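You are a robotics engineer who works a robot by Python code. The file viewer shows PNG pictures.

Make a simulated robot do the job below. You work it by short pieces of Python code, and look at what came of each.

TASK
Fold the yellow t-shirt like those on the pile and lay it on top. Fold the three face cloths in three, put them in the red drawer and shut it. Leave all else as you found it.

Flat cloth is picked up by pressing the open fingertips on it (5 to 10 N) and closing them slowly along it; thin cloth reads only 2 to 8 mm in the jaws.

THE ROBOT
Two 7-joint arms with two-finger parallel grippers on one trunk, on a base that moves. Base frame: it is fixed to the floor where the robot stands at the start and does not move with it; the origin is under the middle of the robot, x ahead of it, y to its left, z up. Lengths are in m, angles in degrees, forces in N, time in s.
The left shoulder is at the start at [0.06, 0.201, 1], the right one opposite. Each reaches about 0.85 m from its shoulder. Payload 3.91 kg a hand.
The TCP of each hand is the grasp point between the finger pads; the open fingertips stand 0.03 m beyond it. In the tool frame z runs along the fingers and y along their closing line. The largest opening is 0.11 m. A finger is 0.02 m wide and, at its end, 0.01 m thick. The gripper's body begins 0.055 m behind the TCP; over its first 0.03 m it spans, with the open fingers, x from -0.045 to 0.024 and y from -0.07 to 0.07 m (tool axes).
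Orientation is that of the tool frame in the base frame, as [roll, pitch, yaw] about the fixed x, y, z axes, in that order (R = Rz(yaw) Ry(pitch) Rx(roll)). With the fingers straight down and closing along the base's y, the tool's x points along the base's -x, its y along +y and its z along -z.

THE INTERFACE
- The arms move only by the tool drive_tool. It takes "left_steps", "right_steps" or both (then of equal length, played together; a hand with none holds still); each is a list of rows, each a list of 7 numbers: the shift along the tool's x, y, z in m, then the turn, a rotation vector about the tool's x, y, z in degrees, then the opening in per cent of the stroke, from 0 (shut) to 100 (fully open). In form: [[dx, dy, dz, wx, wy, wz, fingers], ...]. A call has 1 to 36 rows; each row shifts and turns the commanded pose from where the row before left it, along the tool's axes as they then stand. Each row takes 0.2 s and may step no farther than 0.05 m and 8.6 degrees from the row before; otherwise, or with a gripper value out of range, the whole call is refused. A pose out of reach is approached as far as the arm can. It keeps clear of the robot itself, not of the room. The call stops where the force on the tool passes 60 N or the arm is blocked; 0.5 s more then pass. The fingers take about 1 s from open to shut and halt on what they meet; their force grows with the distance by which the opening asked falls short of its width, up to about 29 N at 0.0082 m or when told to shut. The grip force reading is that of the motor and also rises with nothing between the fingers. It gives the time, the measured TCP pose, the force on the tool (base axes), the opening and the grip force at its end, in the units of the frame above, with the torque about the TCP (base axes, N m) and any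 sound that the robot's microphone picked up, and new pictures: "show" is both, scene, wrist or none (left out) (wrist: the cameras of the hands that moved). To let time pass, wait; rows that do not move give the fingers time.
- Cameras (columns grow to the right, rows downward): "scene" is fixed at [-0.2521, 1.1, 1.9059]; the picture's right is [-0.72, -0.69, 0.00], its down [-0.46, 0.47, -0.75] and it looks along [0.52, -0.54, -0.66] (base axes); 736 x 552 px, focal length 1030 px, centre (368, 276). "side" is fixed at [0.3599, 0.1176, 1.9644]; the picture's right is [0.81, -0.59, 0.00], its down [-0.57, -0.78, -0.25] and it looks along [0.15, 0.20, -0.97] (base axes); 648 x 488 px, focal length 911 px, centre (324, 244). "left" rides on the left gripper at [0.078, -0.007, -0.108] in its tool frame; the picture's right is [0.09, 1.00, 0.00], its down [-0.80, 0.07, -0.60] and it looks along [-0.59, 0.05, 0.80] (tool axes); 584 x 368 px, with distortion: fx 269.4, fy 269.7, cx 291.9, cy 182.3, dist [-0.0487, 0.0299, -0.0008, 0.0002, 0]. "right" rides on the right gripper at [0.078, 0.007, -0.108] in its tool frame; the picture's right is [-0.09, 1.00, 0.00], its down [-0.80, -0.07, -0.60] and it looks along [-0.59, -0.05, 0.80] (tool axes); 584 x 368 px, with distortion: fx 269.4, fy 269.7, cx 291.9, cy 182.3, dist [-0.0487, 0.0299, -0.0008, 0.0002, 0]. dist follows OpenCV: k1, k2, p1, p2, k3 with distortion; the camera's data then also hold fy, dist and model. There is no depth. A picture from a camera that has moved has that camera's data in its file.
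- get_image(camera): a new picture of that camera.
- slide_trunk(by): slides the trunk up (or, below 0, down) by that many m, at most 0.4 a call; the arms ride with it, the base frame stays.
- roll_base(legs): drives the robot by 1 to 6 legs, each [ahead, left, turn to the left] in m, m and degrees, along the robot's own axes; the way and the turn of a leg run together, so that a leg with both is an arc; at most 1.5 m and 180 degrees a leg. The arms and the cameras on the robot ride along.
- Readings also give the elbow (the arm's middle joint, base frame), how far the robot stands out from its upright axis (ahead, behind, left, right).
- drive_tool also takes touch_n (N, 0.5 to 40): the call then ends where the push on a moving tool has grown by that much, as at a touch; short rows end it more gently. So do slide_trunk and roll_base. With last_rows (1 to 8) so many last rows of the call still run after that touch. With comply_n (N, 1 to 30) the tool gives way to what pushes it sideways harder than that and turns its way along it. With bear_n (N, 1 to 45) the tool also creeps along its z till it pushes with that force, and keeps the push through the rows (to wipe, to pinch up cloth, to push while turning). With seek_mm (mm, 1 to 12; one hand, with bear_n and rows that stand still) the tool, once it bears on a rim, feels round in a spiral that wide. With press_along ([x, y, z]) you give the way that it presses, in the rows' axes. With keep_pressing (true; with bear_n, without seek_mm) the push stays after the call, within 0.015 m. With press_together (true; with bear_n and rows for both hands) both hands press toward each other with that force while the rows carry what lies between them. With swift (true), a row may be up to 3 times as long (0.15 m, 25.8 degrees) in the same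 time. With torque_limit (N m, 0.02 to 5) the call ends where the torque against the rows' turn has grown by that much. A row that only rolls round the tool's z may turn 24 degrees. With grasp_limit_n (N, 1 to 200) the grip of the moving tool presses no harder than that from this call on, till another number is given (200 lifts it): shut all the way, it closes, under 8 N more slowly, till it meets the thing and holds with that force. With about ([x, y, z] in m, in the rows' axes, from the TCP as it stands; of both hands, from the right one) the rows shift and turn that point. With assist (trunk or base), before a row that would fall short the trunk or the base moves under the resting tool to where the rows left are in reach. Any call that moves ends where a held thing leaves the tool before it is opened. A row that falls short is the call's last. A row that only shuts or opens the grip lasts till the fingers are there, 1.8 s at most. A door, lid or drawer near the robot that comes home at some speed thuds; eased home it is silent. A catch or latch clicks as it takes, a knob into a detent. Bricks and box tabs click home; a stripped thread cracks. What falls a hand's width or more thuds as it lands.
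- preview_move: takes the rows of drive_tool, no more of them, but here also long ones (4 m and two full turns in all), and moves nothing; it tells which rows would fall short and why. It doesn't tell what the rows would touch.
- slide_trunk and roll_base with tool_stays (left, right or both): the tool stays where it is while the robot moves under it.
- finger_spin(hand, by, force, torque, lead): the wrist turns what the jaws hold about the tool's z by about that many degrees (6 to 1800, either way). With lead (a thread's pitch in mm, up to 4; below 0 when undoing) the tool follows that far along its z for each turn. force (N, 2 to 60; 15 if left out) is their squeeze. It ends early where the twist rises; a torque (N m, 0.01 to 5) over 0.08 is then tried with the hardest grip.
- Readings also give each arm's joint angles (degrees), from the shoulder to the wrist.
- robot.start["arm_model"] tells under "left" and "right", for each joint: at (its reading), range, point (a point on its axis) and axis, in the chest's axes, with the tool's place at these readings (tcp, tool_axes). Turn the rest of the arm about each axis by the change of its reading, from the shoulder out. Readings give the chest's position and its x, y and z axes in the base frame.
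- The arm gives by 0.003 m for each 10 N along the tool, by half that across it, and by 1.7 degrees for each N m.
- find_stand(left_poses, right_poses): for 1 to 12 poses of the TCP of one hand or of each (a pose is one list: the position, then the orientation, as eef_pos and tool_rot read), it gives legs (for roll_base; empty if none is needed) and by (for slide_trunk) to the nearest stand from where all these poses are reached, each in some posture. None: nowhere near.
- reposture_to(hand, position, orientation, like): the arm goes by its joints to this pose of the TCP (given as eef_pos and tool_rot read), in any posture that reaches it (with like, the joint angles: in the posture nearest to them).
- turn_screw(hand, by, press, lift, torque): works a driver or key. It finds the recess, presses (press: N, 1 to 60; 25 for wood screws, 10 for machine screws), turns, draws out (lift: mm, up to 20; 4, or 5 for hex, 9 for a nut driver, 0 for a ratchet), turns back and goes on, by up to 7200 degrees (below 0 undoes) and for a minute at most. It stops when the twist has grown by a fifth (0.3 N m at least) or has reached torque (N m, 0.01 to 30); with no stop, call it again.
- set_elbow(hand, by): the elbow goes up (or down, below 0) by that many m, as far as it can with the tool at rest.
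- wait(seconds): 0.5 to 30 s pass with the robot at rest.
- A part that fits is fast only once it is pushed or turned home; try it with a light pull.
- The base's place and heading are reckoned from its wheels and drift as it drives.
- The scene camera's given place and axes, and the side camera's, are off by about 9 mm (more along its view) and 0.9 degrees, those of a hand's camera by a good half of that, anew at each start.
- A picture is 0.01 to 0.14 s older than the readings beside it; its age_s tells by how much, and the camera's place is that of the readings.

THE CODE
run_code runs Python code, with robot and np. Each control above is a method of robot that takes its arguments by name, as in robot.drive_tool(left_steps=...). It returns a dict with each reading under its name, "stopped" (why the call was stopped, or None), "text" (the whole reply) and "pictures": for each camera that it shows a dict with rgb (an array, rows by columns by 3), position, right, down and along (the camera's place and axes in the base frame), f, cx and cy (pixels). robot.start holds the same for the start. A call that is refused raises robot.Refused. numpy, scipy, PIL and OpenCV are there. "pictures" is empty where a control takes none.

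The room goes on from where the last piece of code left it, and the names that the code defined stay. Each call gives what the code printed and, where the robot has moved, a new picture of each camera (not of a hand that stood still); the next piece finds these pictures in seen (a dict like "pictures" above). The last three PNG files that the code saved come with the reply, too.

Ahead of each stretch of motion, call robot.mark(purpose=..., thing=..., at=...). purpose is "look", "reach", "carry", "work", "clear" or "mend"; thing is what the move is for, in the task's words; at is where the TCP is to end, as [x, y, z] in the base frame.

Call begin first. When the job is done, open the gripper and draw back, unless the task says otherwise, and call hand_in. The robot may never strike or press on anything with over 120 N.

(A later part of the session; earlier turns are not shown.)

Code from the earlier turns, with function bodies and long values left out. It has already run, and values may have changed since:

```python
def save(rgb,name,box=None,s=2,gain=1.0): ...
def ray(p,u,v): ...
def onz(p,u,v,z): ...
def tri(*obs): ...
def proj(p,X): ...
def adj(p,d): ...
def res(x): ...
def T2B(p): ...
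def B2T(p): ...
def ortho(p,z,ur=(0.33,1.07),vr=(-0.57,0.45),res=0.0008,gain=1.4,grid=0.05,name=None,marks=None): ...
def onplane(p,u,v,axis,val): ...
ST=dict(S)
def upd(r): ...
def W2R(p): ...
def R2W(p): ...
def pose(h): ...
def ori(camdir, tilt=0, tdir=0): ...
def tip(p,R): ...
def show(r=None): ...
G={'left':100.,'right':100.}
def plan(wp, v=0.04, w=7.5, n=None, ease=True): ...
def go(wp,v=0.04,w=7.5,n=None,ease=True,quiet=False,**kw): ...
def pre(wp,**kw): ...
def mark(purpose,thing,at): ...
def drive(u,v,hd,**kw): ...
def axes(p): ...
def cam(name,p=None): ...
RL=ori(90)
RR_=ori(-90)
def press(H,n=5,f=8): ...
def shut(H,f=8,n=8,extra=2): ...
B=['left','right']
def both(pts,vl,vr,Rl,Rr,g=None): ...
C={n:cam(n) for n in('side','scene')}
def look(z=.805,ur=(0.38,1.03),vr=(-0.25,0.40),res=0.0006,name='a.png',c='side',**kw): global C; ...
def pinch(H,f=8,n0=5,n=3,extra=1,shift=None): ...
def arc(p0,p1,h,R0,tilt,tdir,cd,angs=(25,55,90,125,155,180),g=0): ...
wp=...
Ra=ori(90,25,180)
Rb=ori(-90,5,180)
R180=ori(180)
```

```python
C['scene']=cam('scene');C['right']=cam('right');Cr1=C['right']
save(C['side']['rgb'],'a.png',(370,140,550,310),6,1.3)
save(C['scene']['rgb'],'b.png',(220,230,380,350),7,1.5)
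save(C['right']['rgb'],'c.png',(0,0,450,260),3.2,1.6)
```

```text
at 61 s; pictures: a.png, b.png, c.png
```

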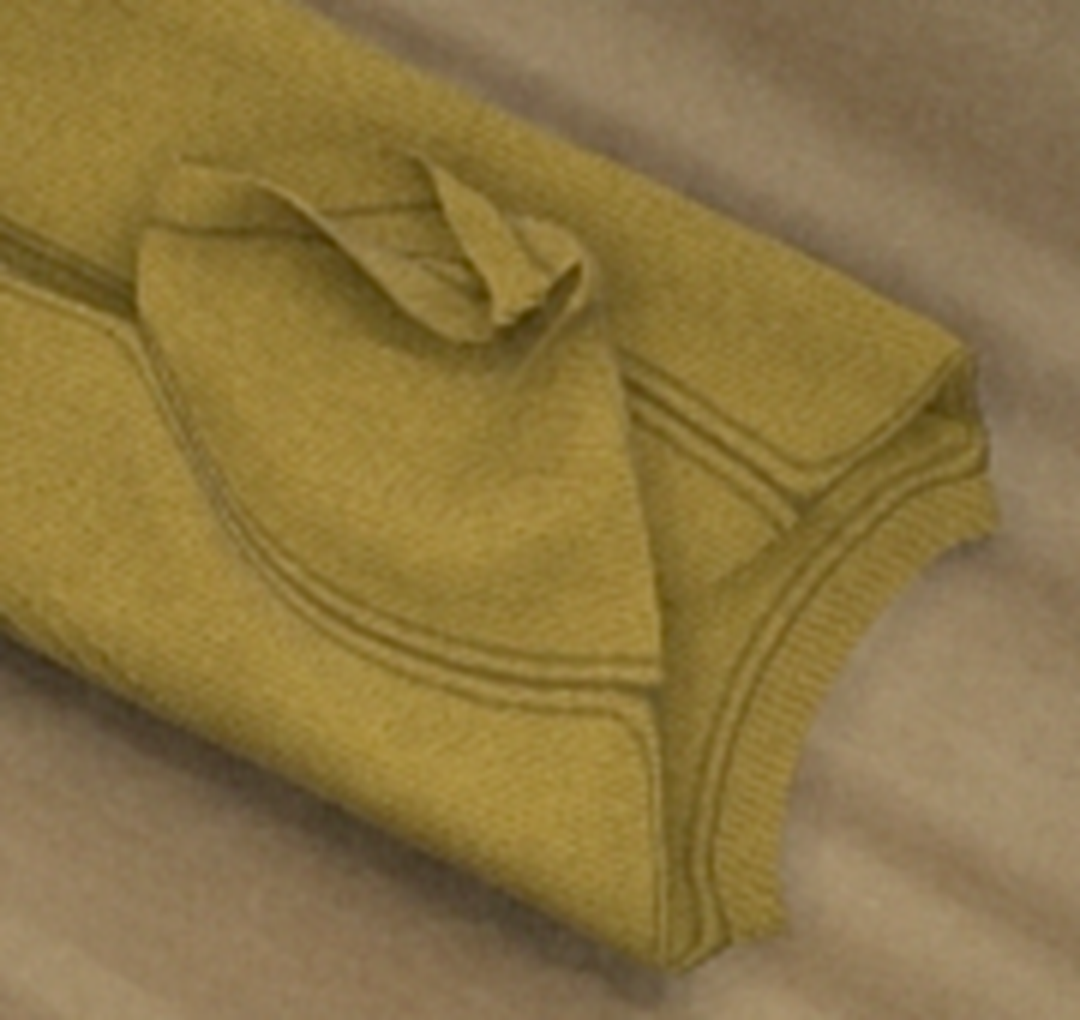

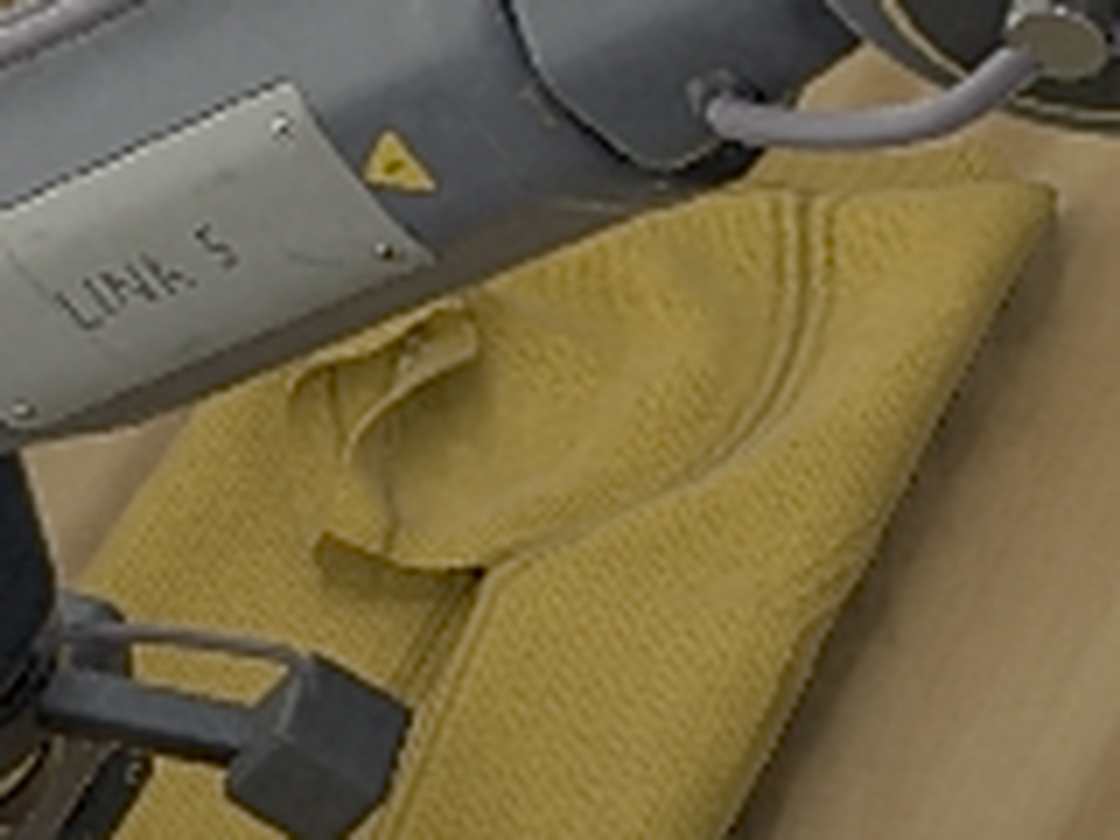

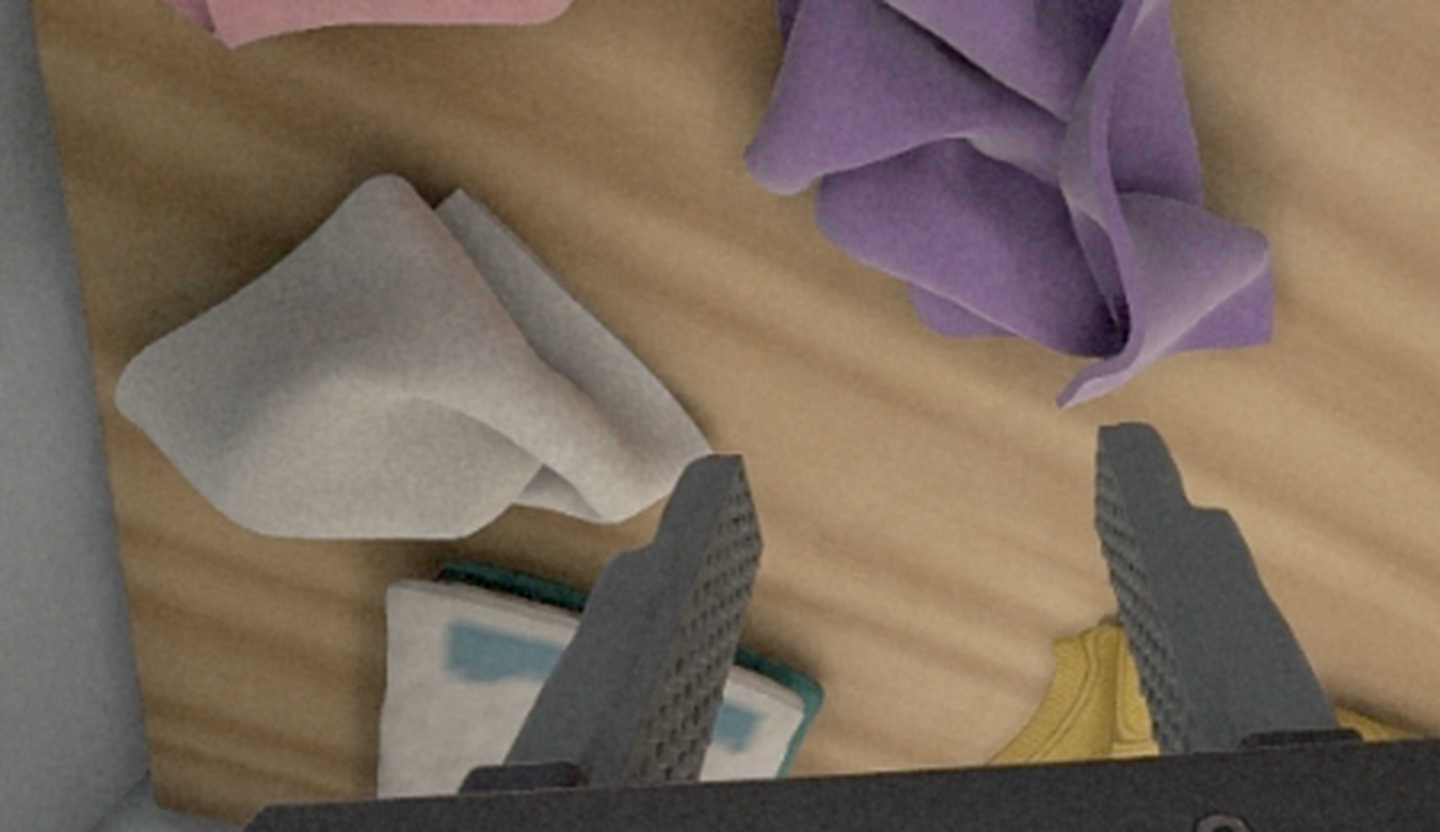

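```python
def T3(*o):
    X,e=tri(*o);return B2T(X),e
sdv=C['side'];scv=C['scene']
f1=lambda a,b:(sdv,370+a/6-.5,140+b/6-.5);f2=lambda a,b:(scv,220+a/7-.5,230+b/7-.5)
for n,a,b in[('cuff bottom',(182,158),(320,538)),('armpit',(135,325),(485,572)),('pucker',(480,340),(478,345)),('tip2',(415,152),(292,385)),('shoulder',(680,970),(1052,190)),('seam',(658,690),(805,200))]:
    print(n,T3(f1(*a),f2(*b)))
```

```text
cuff bottom (array([0.7829, 0.0691, 0.8267]), [0.0, 0.0])
armpit (array([0.7467, 0.0608, 0.8196]), [0.0009, 0.0009])
pucker (array([ 0.7787, -0.0077,  0.8205]), [0.0006, 0.0006])
tip2 (array([0.8093, 0.0247, 0.8266]), [0.0001, 0.0001])
shoulder (array([ 0.6759, -0.1097,  0.8124]), [0.0002, 0.0002])
seam (array([ 0.7258, -0.0775,  0.8219]), [0.0007, 0.0007])
at 61 s; pictures: none, as the robot has not moved
```

```python
r=go({'left':[([0.763,0.301,0.838],R180,38)]},v=0.02,quiet=True)
r=pinch(['left'],8,6,3)
look()
```

```text
stopped: None | t 69.5
left tcp [0.7642 0.2997 0.8336] tip [0.7644 0.2996 0.8036] x [-1.    0.01 -0.01] z [ 0.01 -0.   -1.  ] gap 0.0073 F [ 1.  -1.7  7.1] q [4.4, 60.2, -8.6, 68.0, -15.8, 49.7, 0.6] elb [0.52 0.31 1.24]
right tcp [ 0.5596 -0.2524  0.9984] tip [ 0.5597 -0.2524  0.9684] x [-0.86 -0.5  -0.01] z [ 0.  0. -1.] gap 0.0598 F [-0.3  0.  -0.3] q [1.1, 13.7, -5.5, 114.7, -23.9, 51.5, -21.1] elb [ 0.31 -0.29  1.4 ]
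base [0.171  0.0262] 0.3 chest z 1.0889 out [0.64, 0.29, 0.34, 0.38]
grip 8.1 0.2
at 70 s; pictures: scene, left, side, a.png
```

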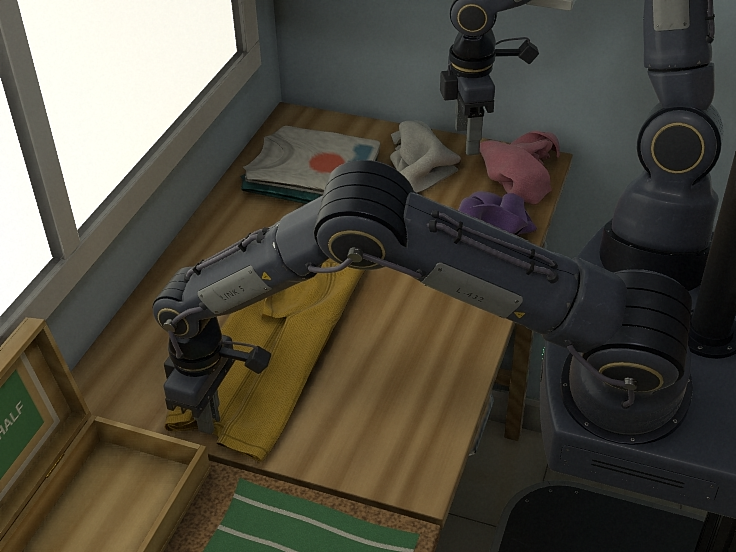

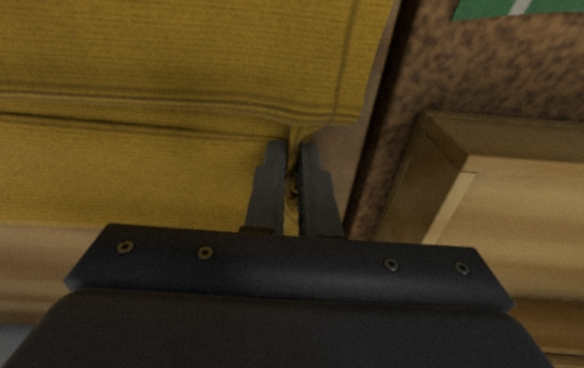

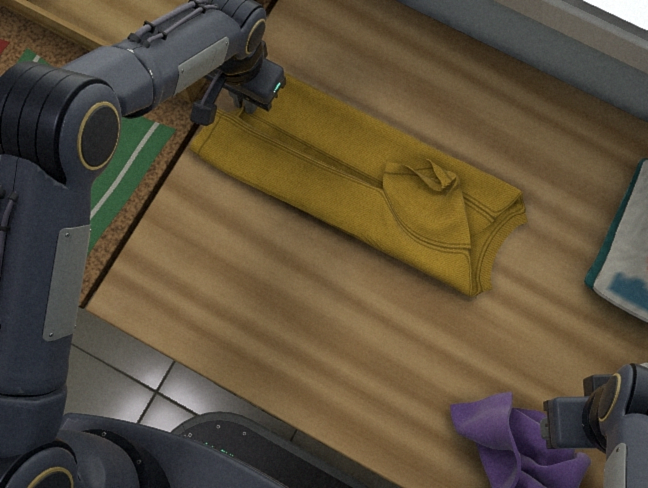

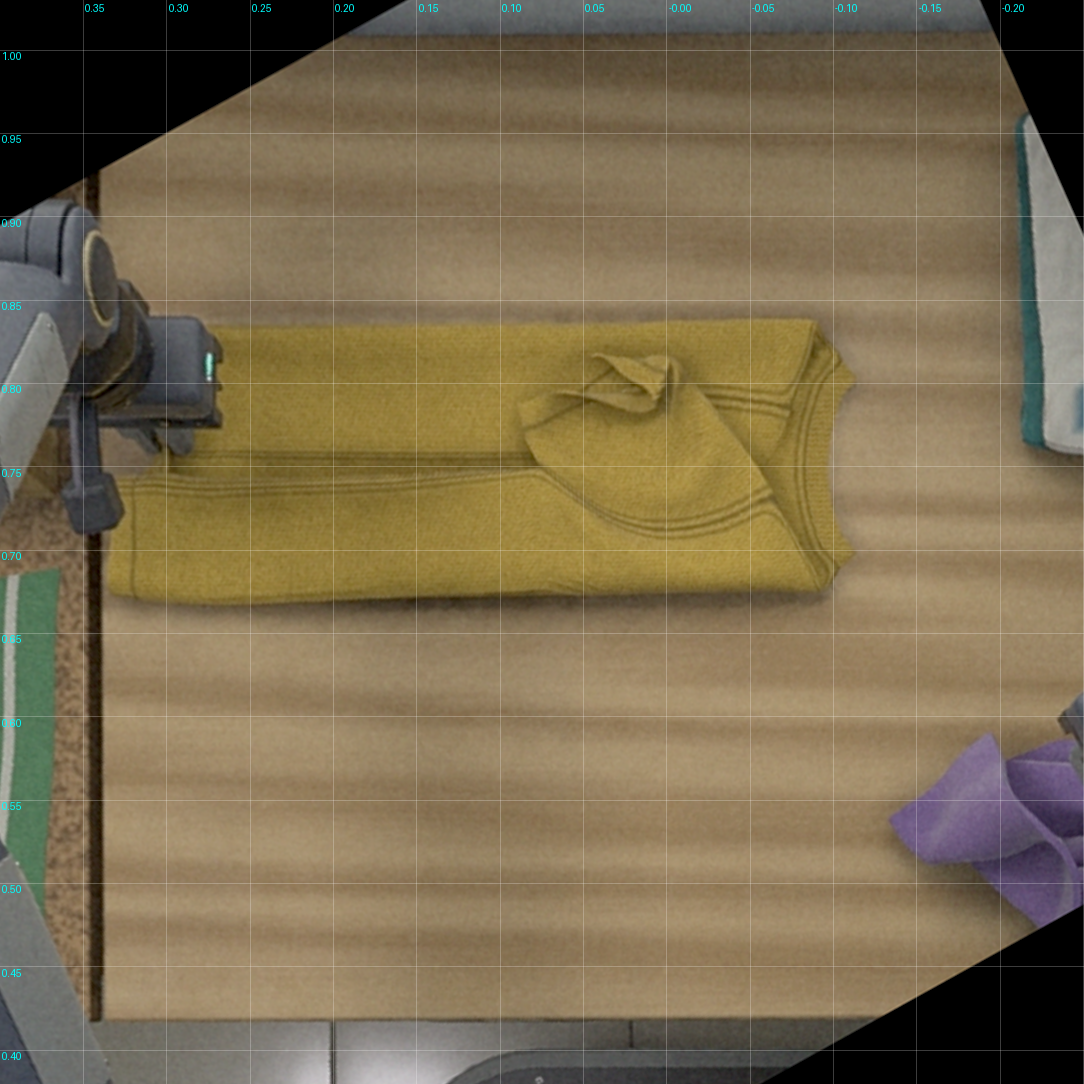

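```python
pts=[(0.262,0.855),(0.19,0.93),(0.12,0.965),(0.055,0.94),(-0.01,0.885),(-0.048,0.845)]
wp={'left':[]}
for i,(v_,z_) in enumerate(pts):
    R=ori(180,18*(i+1)/6,65);wp['left'].append((tip([0.764,v_,z_],R),R,0))
pre(wp,v=0.02)
mark('work','yellow t-shirt',wp['left'][-1][0])
r=go(wp,v=0.02);look()
```

```text
25 rows
every row is in reach
stopped: None | t 75.6
left tcp [ 0.7607 -0.0549  0.8682] tip [ 0.7645 -0.0465  0.8396] x [-0.99  0.01 -0.13] z [ 0.13  0.28 -0.95] gap 0.0071 F [0.3 0.1 1. ] q [-37.2, 83.5, -14.8, 42.8, -20.8, 69.6, 42.0] elb [0.5  0.05 1.2 ]
right tcp [ 0.5598 -0.253   0.9981] tip [ 0.5599 -0.2529  0.9681] x [-0.86 -0.5  -0.01] z [ 0.  0. -1.] gap 0.0598 F [-0.1  0.2 -0.2] q [1.0, 13.7, -5.5, 114.8, -23.9, 51.5, -21.0] elb [ 0.31 -0.29  1.4 ]
base [0.171  0.0262] 0.3 chest z 1.0889 out [0.63, 0.29, 0.3, 0.38]
at 76 s; pictures: scene, left, side, a.png
```

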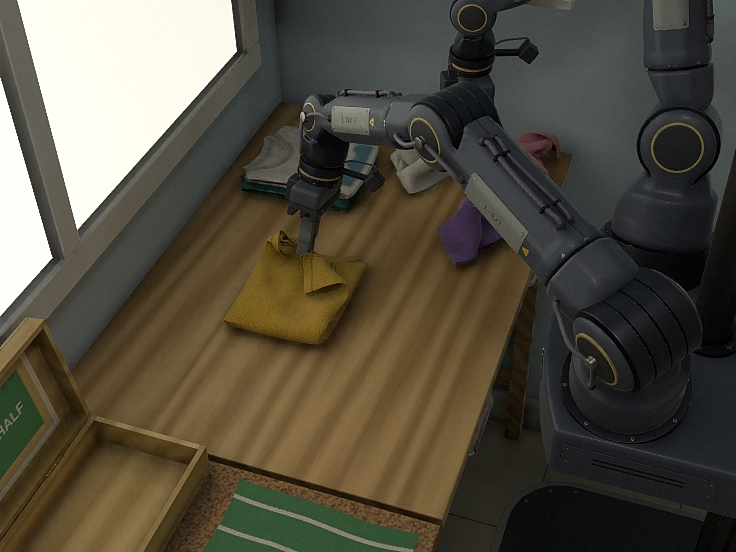

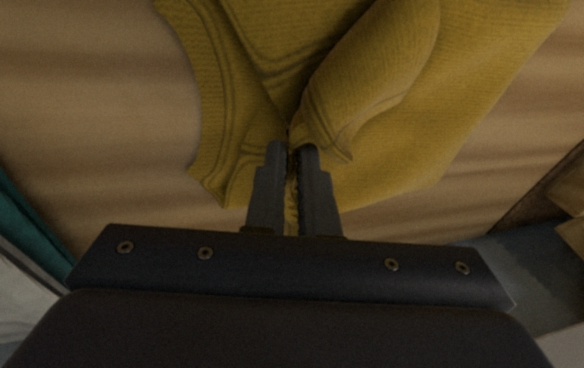

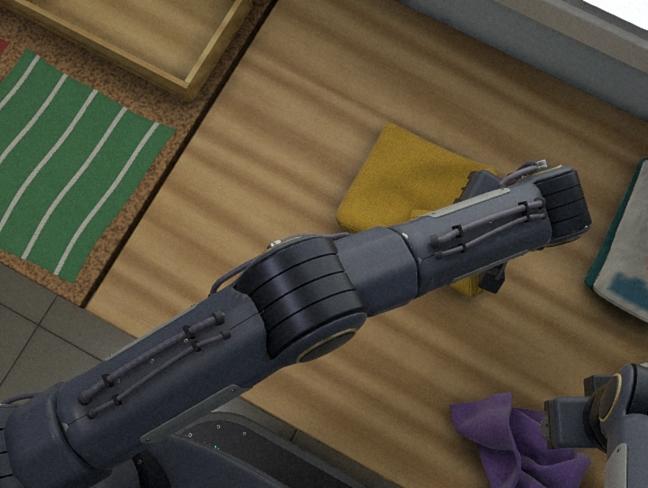

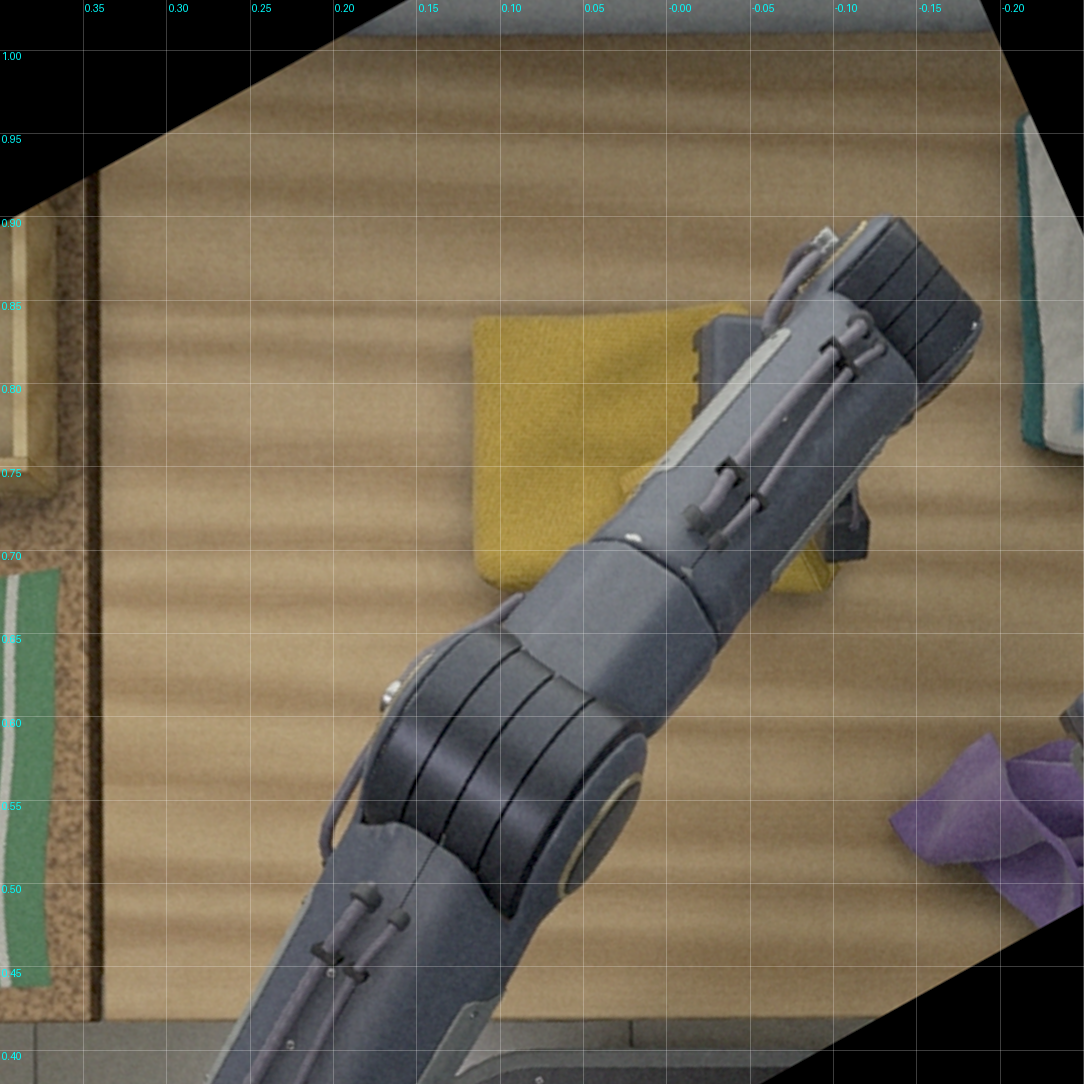

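```python
show()
C['scene']=cam('scene');C['left']=cam('left');C['right']=cam('right')
save(C['scene']['rgb'],'a.png',(210,200,390,360),6,1.5)
save(C['left']['rgb'],'b.png',(120,0,584,250),3,1.7)
save(C['right']['rgb'],'c.png',None,2,1.6)
```

```text
left tcp [ 0.7607 -0.0549  0.8682] tip [ 0.7645 -0.0465  0.8396] x [-0.99  0.01 -0.13] z [ 0.13  0.28 -0.95] gap 0.0071 F [0.3 0.1 1. ] q [-37.2, 83.5, -14.8, 42.8, -20.8, 69.6, 42.0] elb [0.5  0.05 1.2 ]
right tcp [ 0.5598 -0.253   0.9981] tip [ 0.5599 -0.2529  0.9681] x [-0.86 -0.5  -0.01] z [ 0.  0. -1.] gap 0.0598 F [-0.1  0.2 -0.2] q [1.0, 13.7, -5.5, 114.8, -23.9, 51.5, -21.0] elb [ 0.31 -0.29  1.4 ]
base [0.171  0.0262] 0.3 chest z 1.0889 out [0.63, 0.29, 0.3, 0.38]
at 76 s; pictures: a.png, b.png, c.png
```

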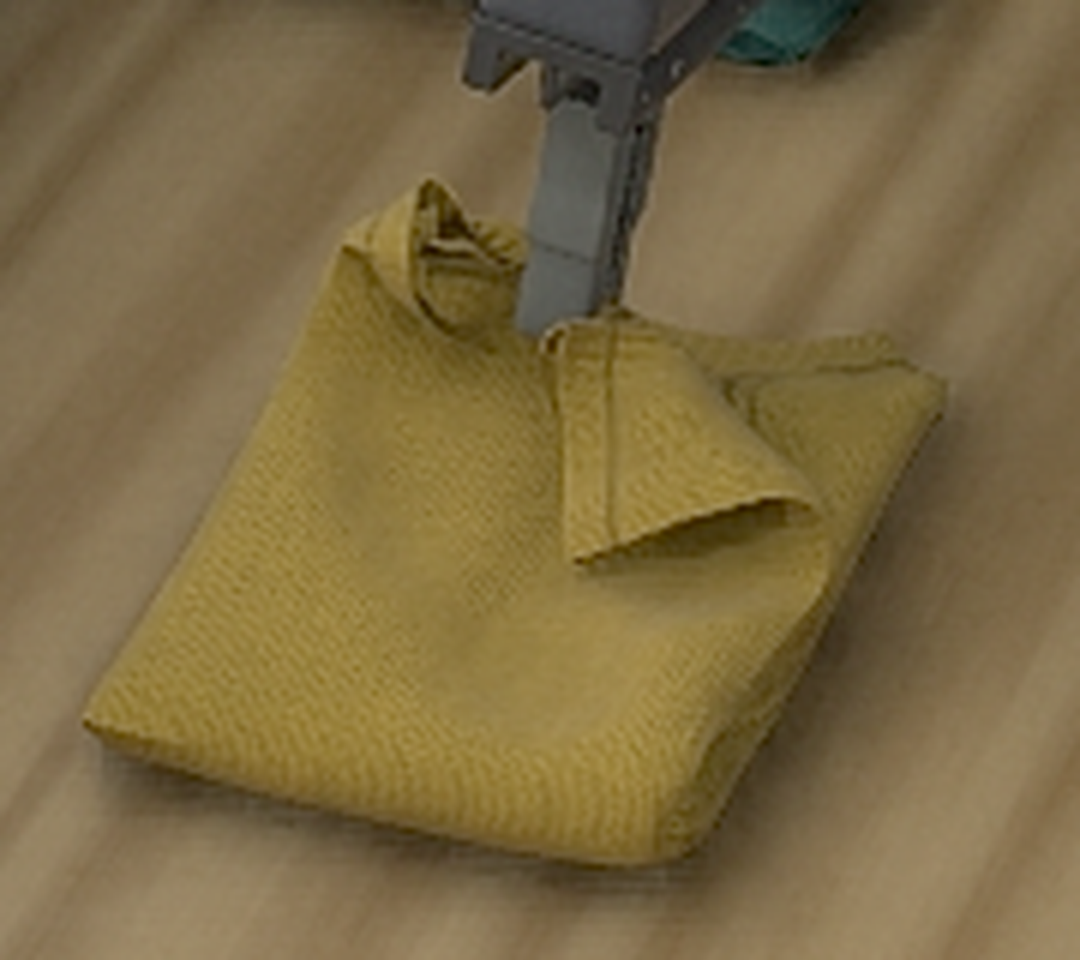

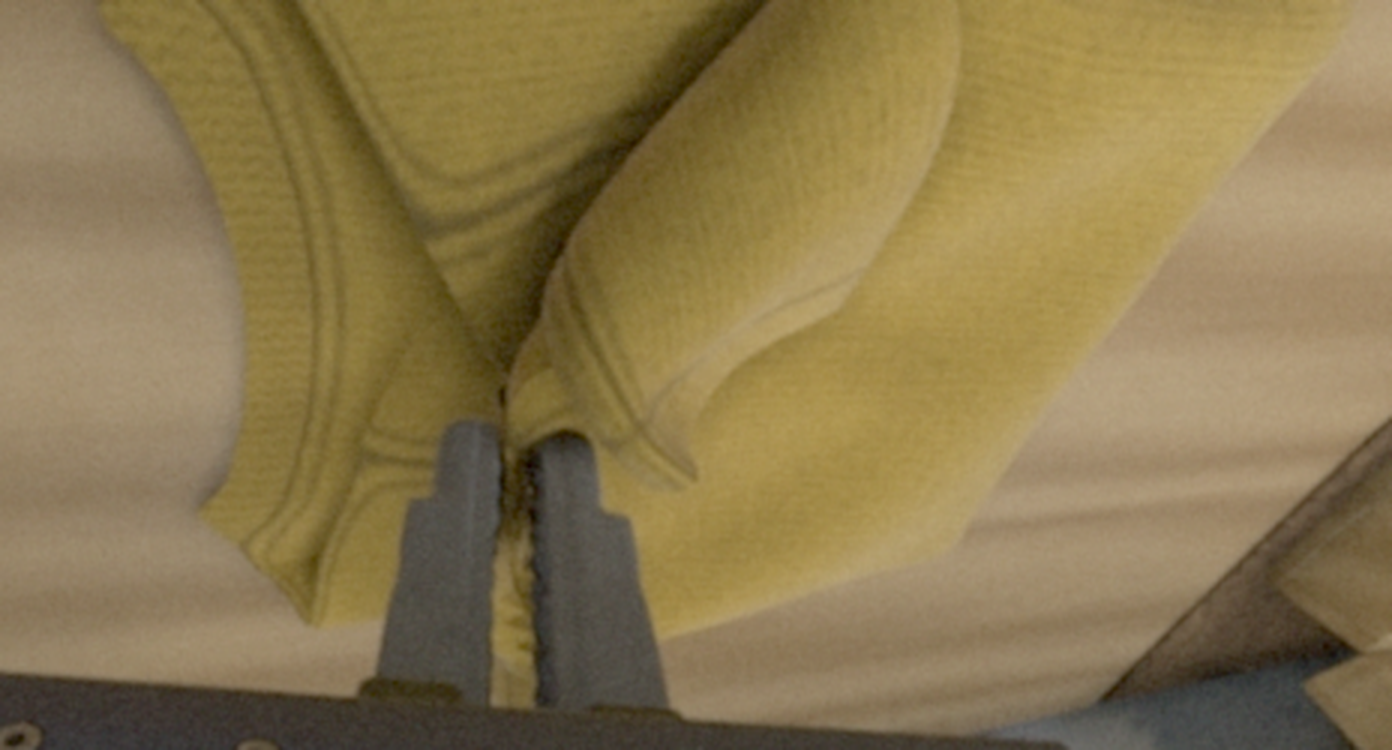

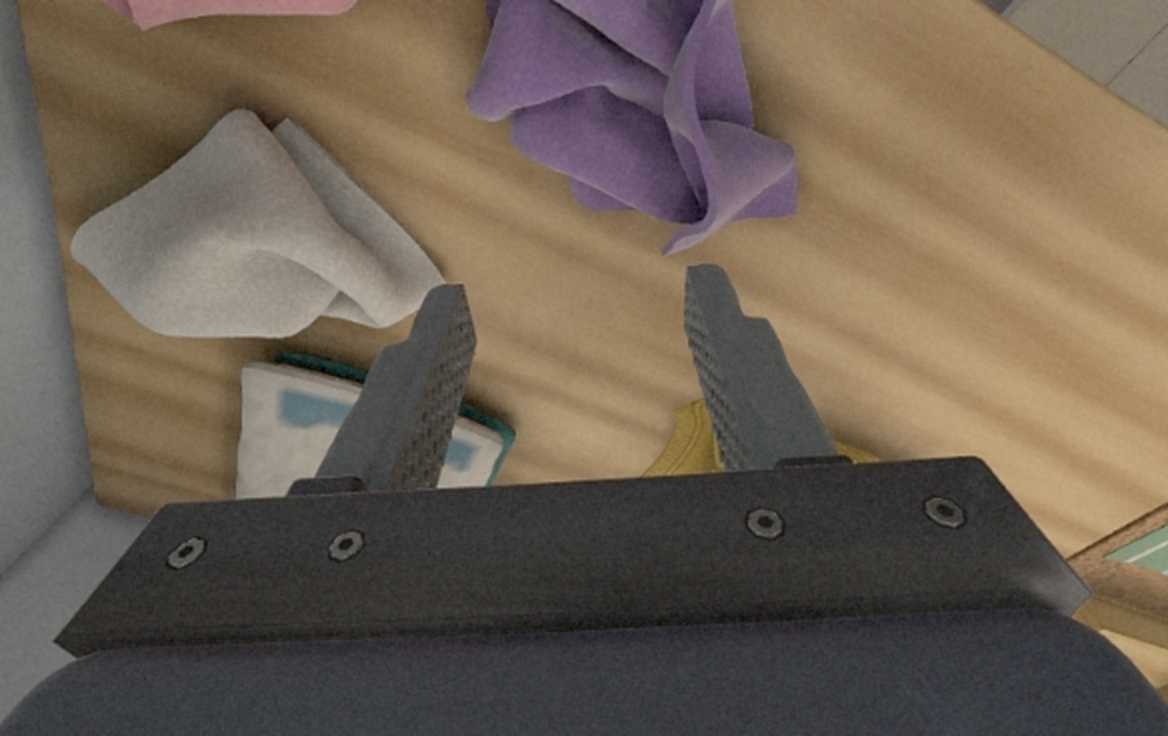

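```python
scv=C['scene'];lv=C['left']
f2=lambda a,b:(scv,210+a/6-.5,200+b/6-.5);f3=lambda a,b:(lv,120+a/3-.5,b/3-.5)
print('corner',T3(f2(578,562),f3(695,480)));print('collar',T3(f2(885,332),f3(98,20)));print('foldfar',T3(f2(85,722),f3(955,545),(C['side'],388,124)))
mark('clear','yellow t-shirt',[0.77,0.03,0.90])
r=upd(robot.drive_tool(left_steps=[[0,0,0,0,0,0,22]]));G['left']=22
Ra=ori(180,18,65);Rb=ori(180,15,0)
r=go({'left':[(tip([.764,-.075,.848],Ra),Ra,26),(tip([.766,-.07,.885],Ra),Ra,26),(tip([.768,.045,.875],Rb),Rb,10)]},v=0.025)
look(.83)
C['scene']=cam('scene');C['left']=cam('left')
save(C['scene']['rgb'],'b.png',(210,200,390,360),6,1.5)
```

```text
corner (array([0.7593, 0.0024, 0.8249]), [0.0221, 0.0221])
collar (array([ 0.699 , -0.1112,  0.8089]), [0.0003, 0.0003])
foldfar (array([0.8301, 0.1133, 0.8228]), [0.0024, 0.0021, 0.002])
stopped: None | t 79.0
left tcp [0.7596 0.0461 0.9029] tip [0.7675 0.0459 0.874 ] x [-0.97 -0.   -0.26] z [ 0.26 -0.01 -0.96] gap 0.0151 F [ 0.5 -0.4  0.2] q [-28.0, 59.3, -12.8, 78.0, -20.7, 37.6, 34.7] elb [0.49 0.16 1.3 ]
right tcp [ 0.5598 -0.2527  0.9982] tip [ 0.5599 -0.2527  0.9682] x [-0.86 -0.5  -0.01] z [ 0.  0. -1.] gap 0.0598 F [-0.4 -0.1  0. ] q [1.1, 13.7, -5.5, 114.8, -23.9, 51.5, -21.1] elb [ 0.31 -0.29  1.4 ]
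base [0.171  0.0262] 0.3 chest z 1.0889 out [0.62, 0.29, 0.3, 0.38]
at 79 s; pictures: scene, left, side, a.png, b.png
```

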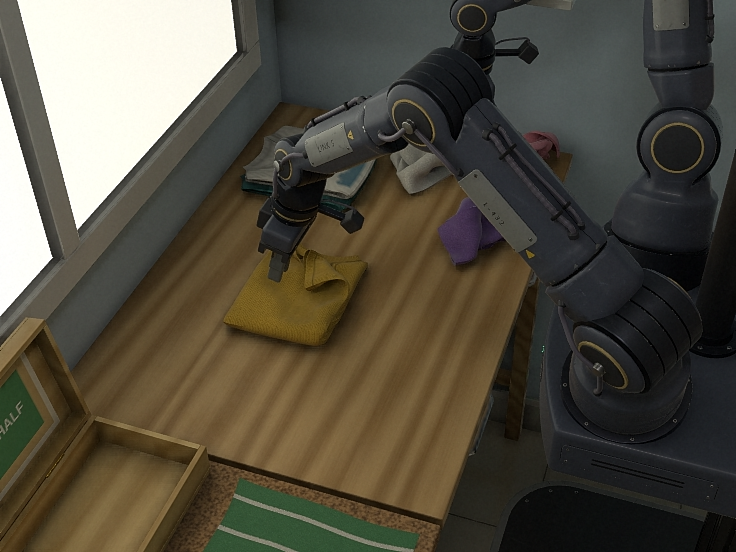

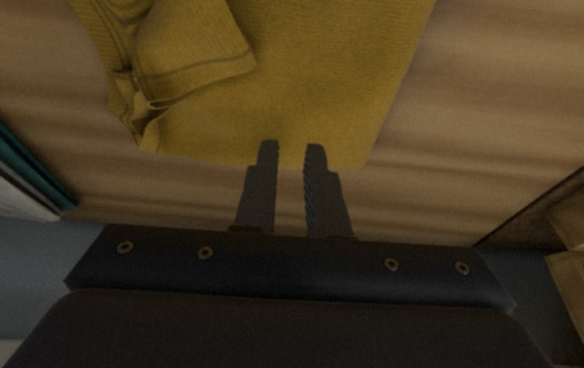

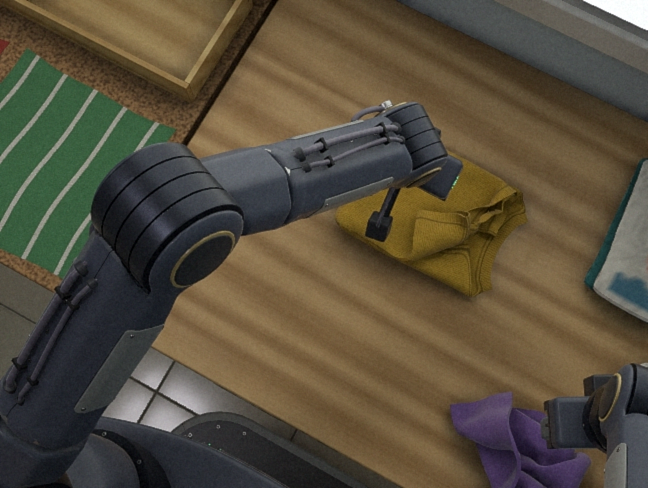

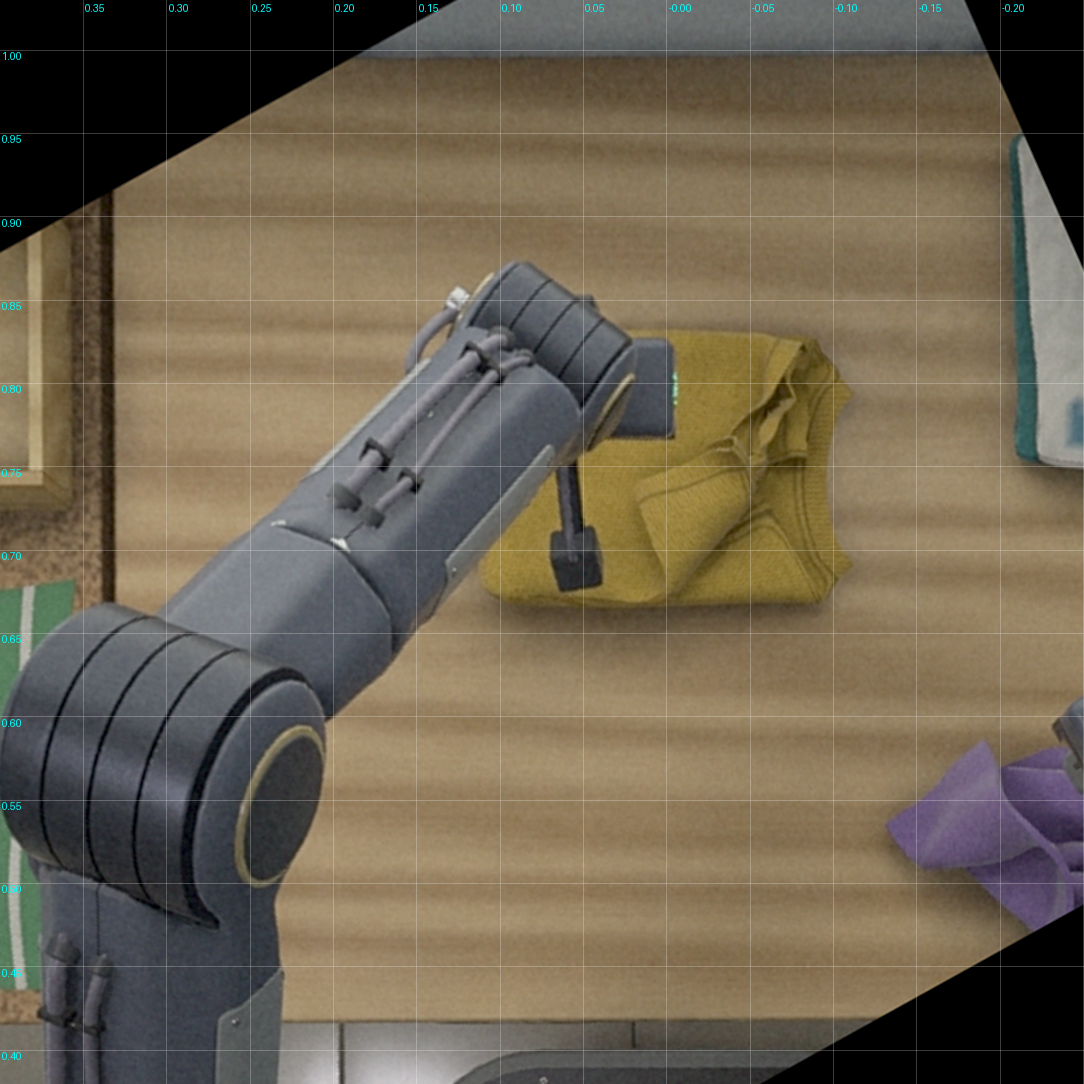

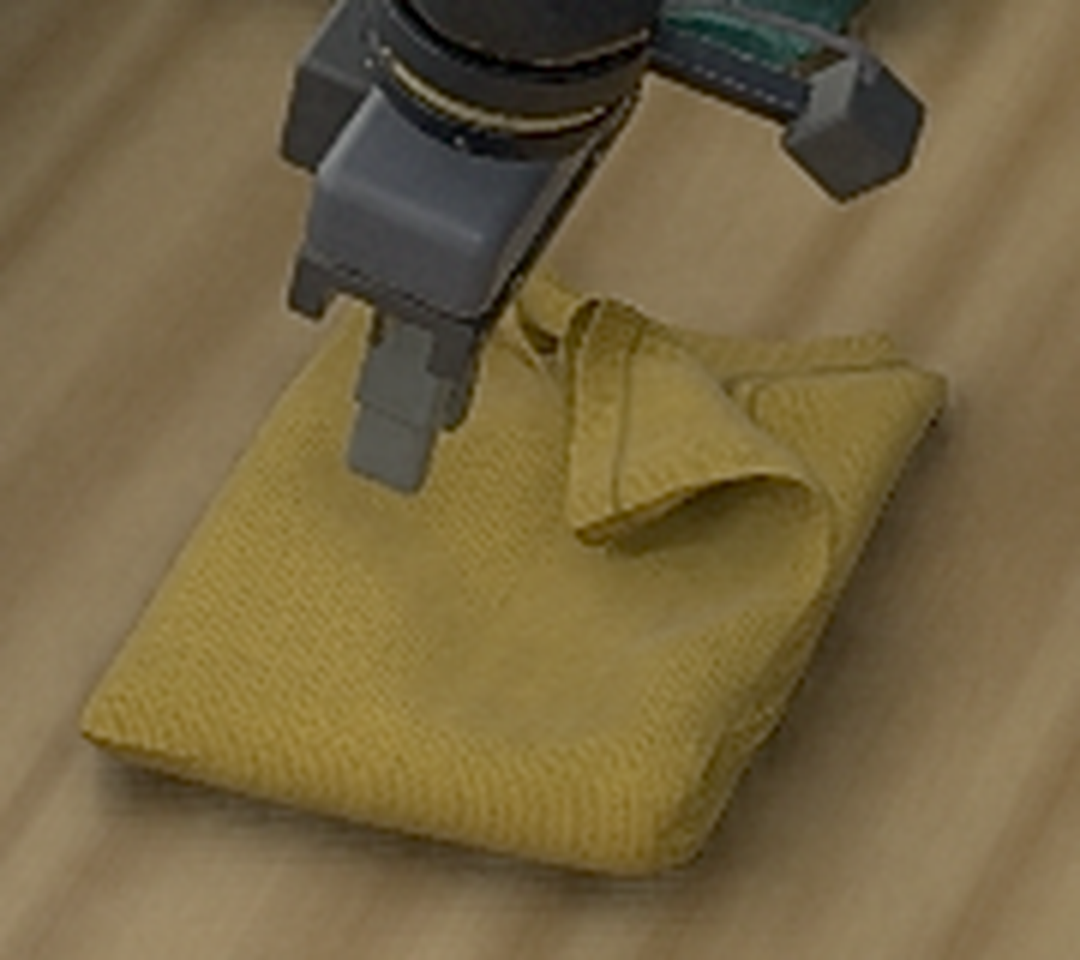

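```python
scv=C['scene'];lv=C['left'];sdv=C['side']
save(sdv['rgb'],'a.png',(390,160,540,310),7,1.3)
save(lv['rgb'],'b.png',(60,0,400,200),4,1.8)
print('corner',T3(f2(580,538),(lv,256,66),(sdv,415,211)))
print('hem mid',T3(f2(597,302),(lv,134,80),(sdv,467,216)))
print('fold end',T3(f2(810,485),(sdv,411,258)))
```

```text
corner (array([0.7344, 0.0216, 0.8368]), [0.0011, 0.0017, 0.0007])
hem mid (array([ 0.7497, -0.0431,  0.8568]), [0.0046, 0.0088, 0.0047])
fold end (array([ 0.6756, -0.0027,  0.8489]), [0.0032, 0.0032])
at 79 s; pictures: a.png, b.png
```

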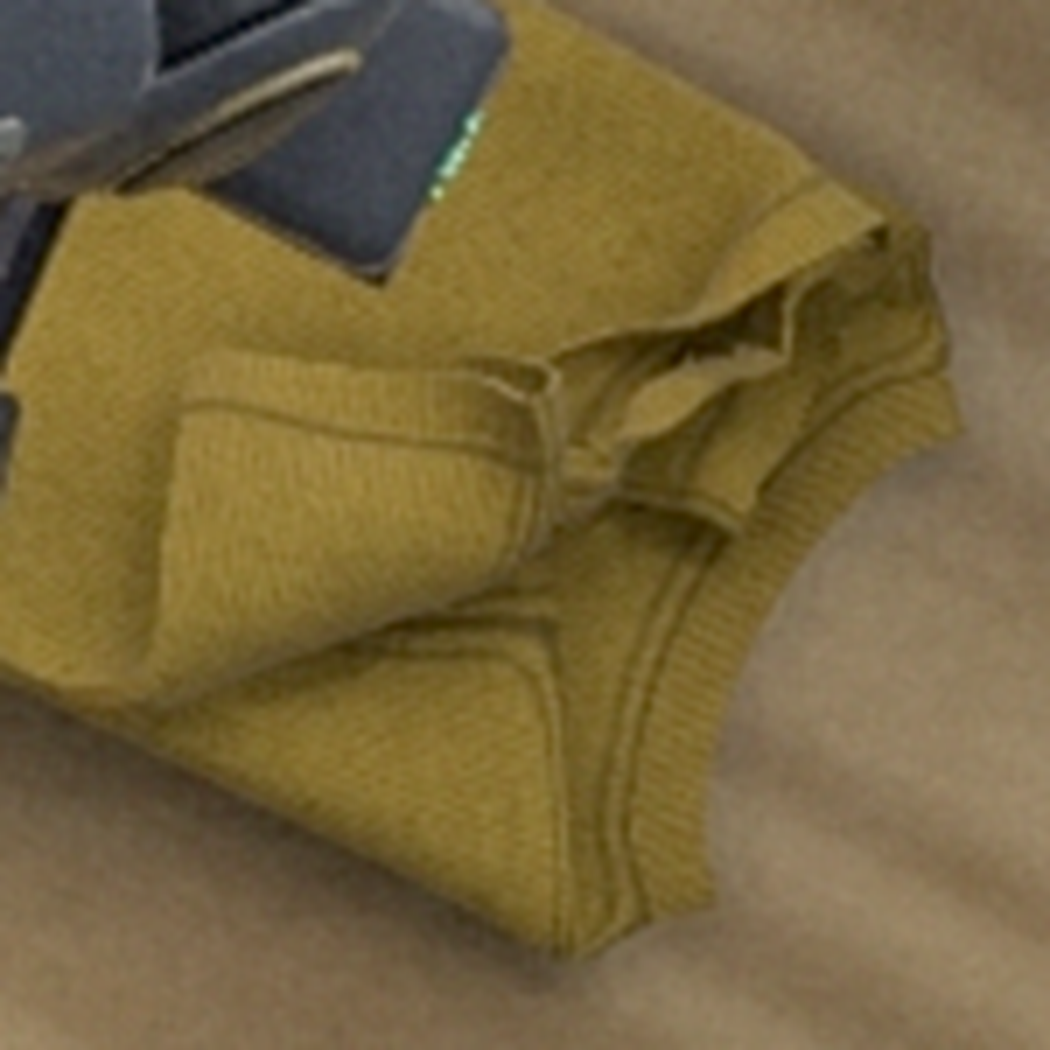

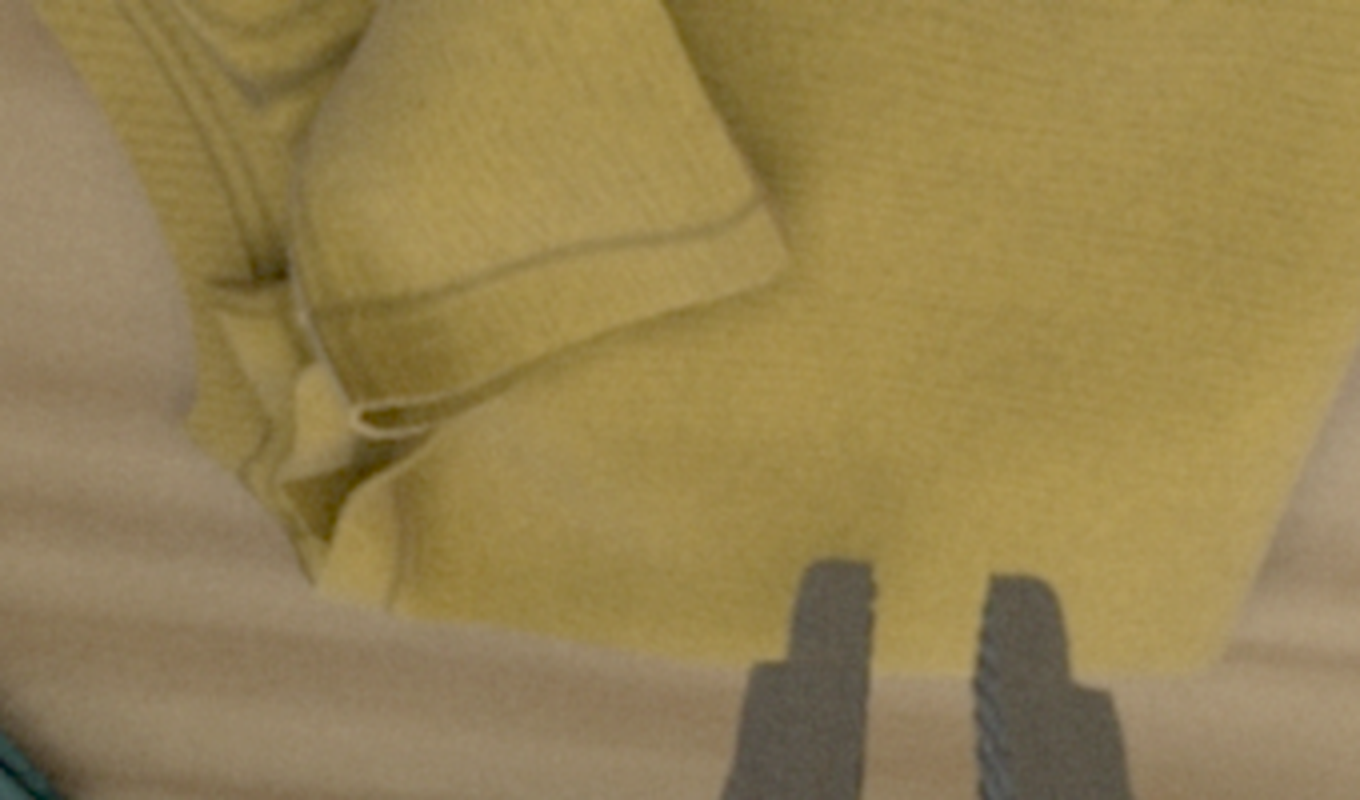

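```python
Rs=ori(235)
mark('mend','yellow t-shirt',[0.68,-0.10,0.862])
r=go({'left':[(tip([.752,.058,.845],ori(220,4,0)),ori(220,4,0),20),(tip([.742,.042,.829],Rs),Rs,20)]},v=0.02,quiet=True)
r=go({'left':[(tip([.724,.0,.831],Rs),Rs,20),(tip([.705,-.045,.835],Rs),Rs,20),(tip([.688,-.095,.836],Rs),Rs,20),(tip([.683,-.11,.86],Rs),Rs,20)]},v=0.015,quiet=True)
mark('clear','yellow t-shirt',[0.55,0.27,0.98])
r=go({'left':[([.66,-.07,.95],ori(225),25),([.53,.29,1.0],ori(180),40)]})
look(.825)
C['scene']=cam('scene');save(C['scene']['rgb'],'b.png',(210,200,390,360),6,1.5)
```

```text
stopped: None | t 88.6
left tcp [0.5313 0.2903 1.0008] tip [0.5312 0.2904 0.9708] x [-1. -0.  0.] z [-0.    0.01 -1.  ] gap 0.043 F [ 0.2 -0.1 -0.2] q [-16.1, 11.4, -21.7, 119.4, -21.1, 50.1, 7.9] elb [0.29 0.32 1.41]
right tcp [ 0.5598 -0.2521  0.9984] tip [ 0.5598 -0.252   0.9684] x [-0.86 -0.5  -0.  ] z [ 0.  0. -1.] gap 0.0598 F [-0.4  0.2  0. ] q [1.1, 13.8, -5.5, 114.6, -23.9, 51.5, -21.1] elb [ 0.32 -0.29  1.4 ]
base [0.171  0.0262] 0.3 chest z 1.089 out [0.43, 0.29, 0.36, 0.38]
at 89 s; pictures: scene, left, side, a.png, b.png
```

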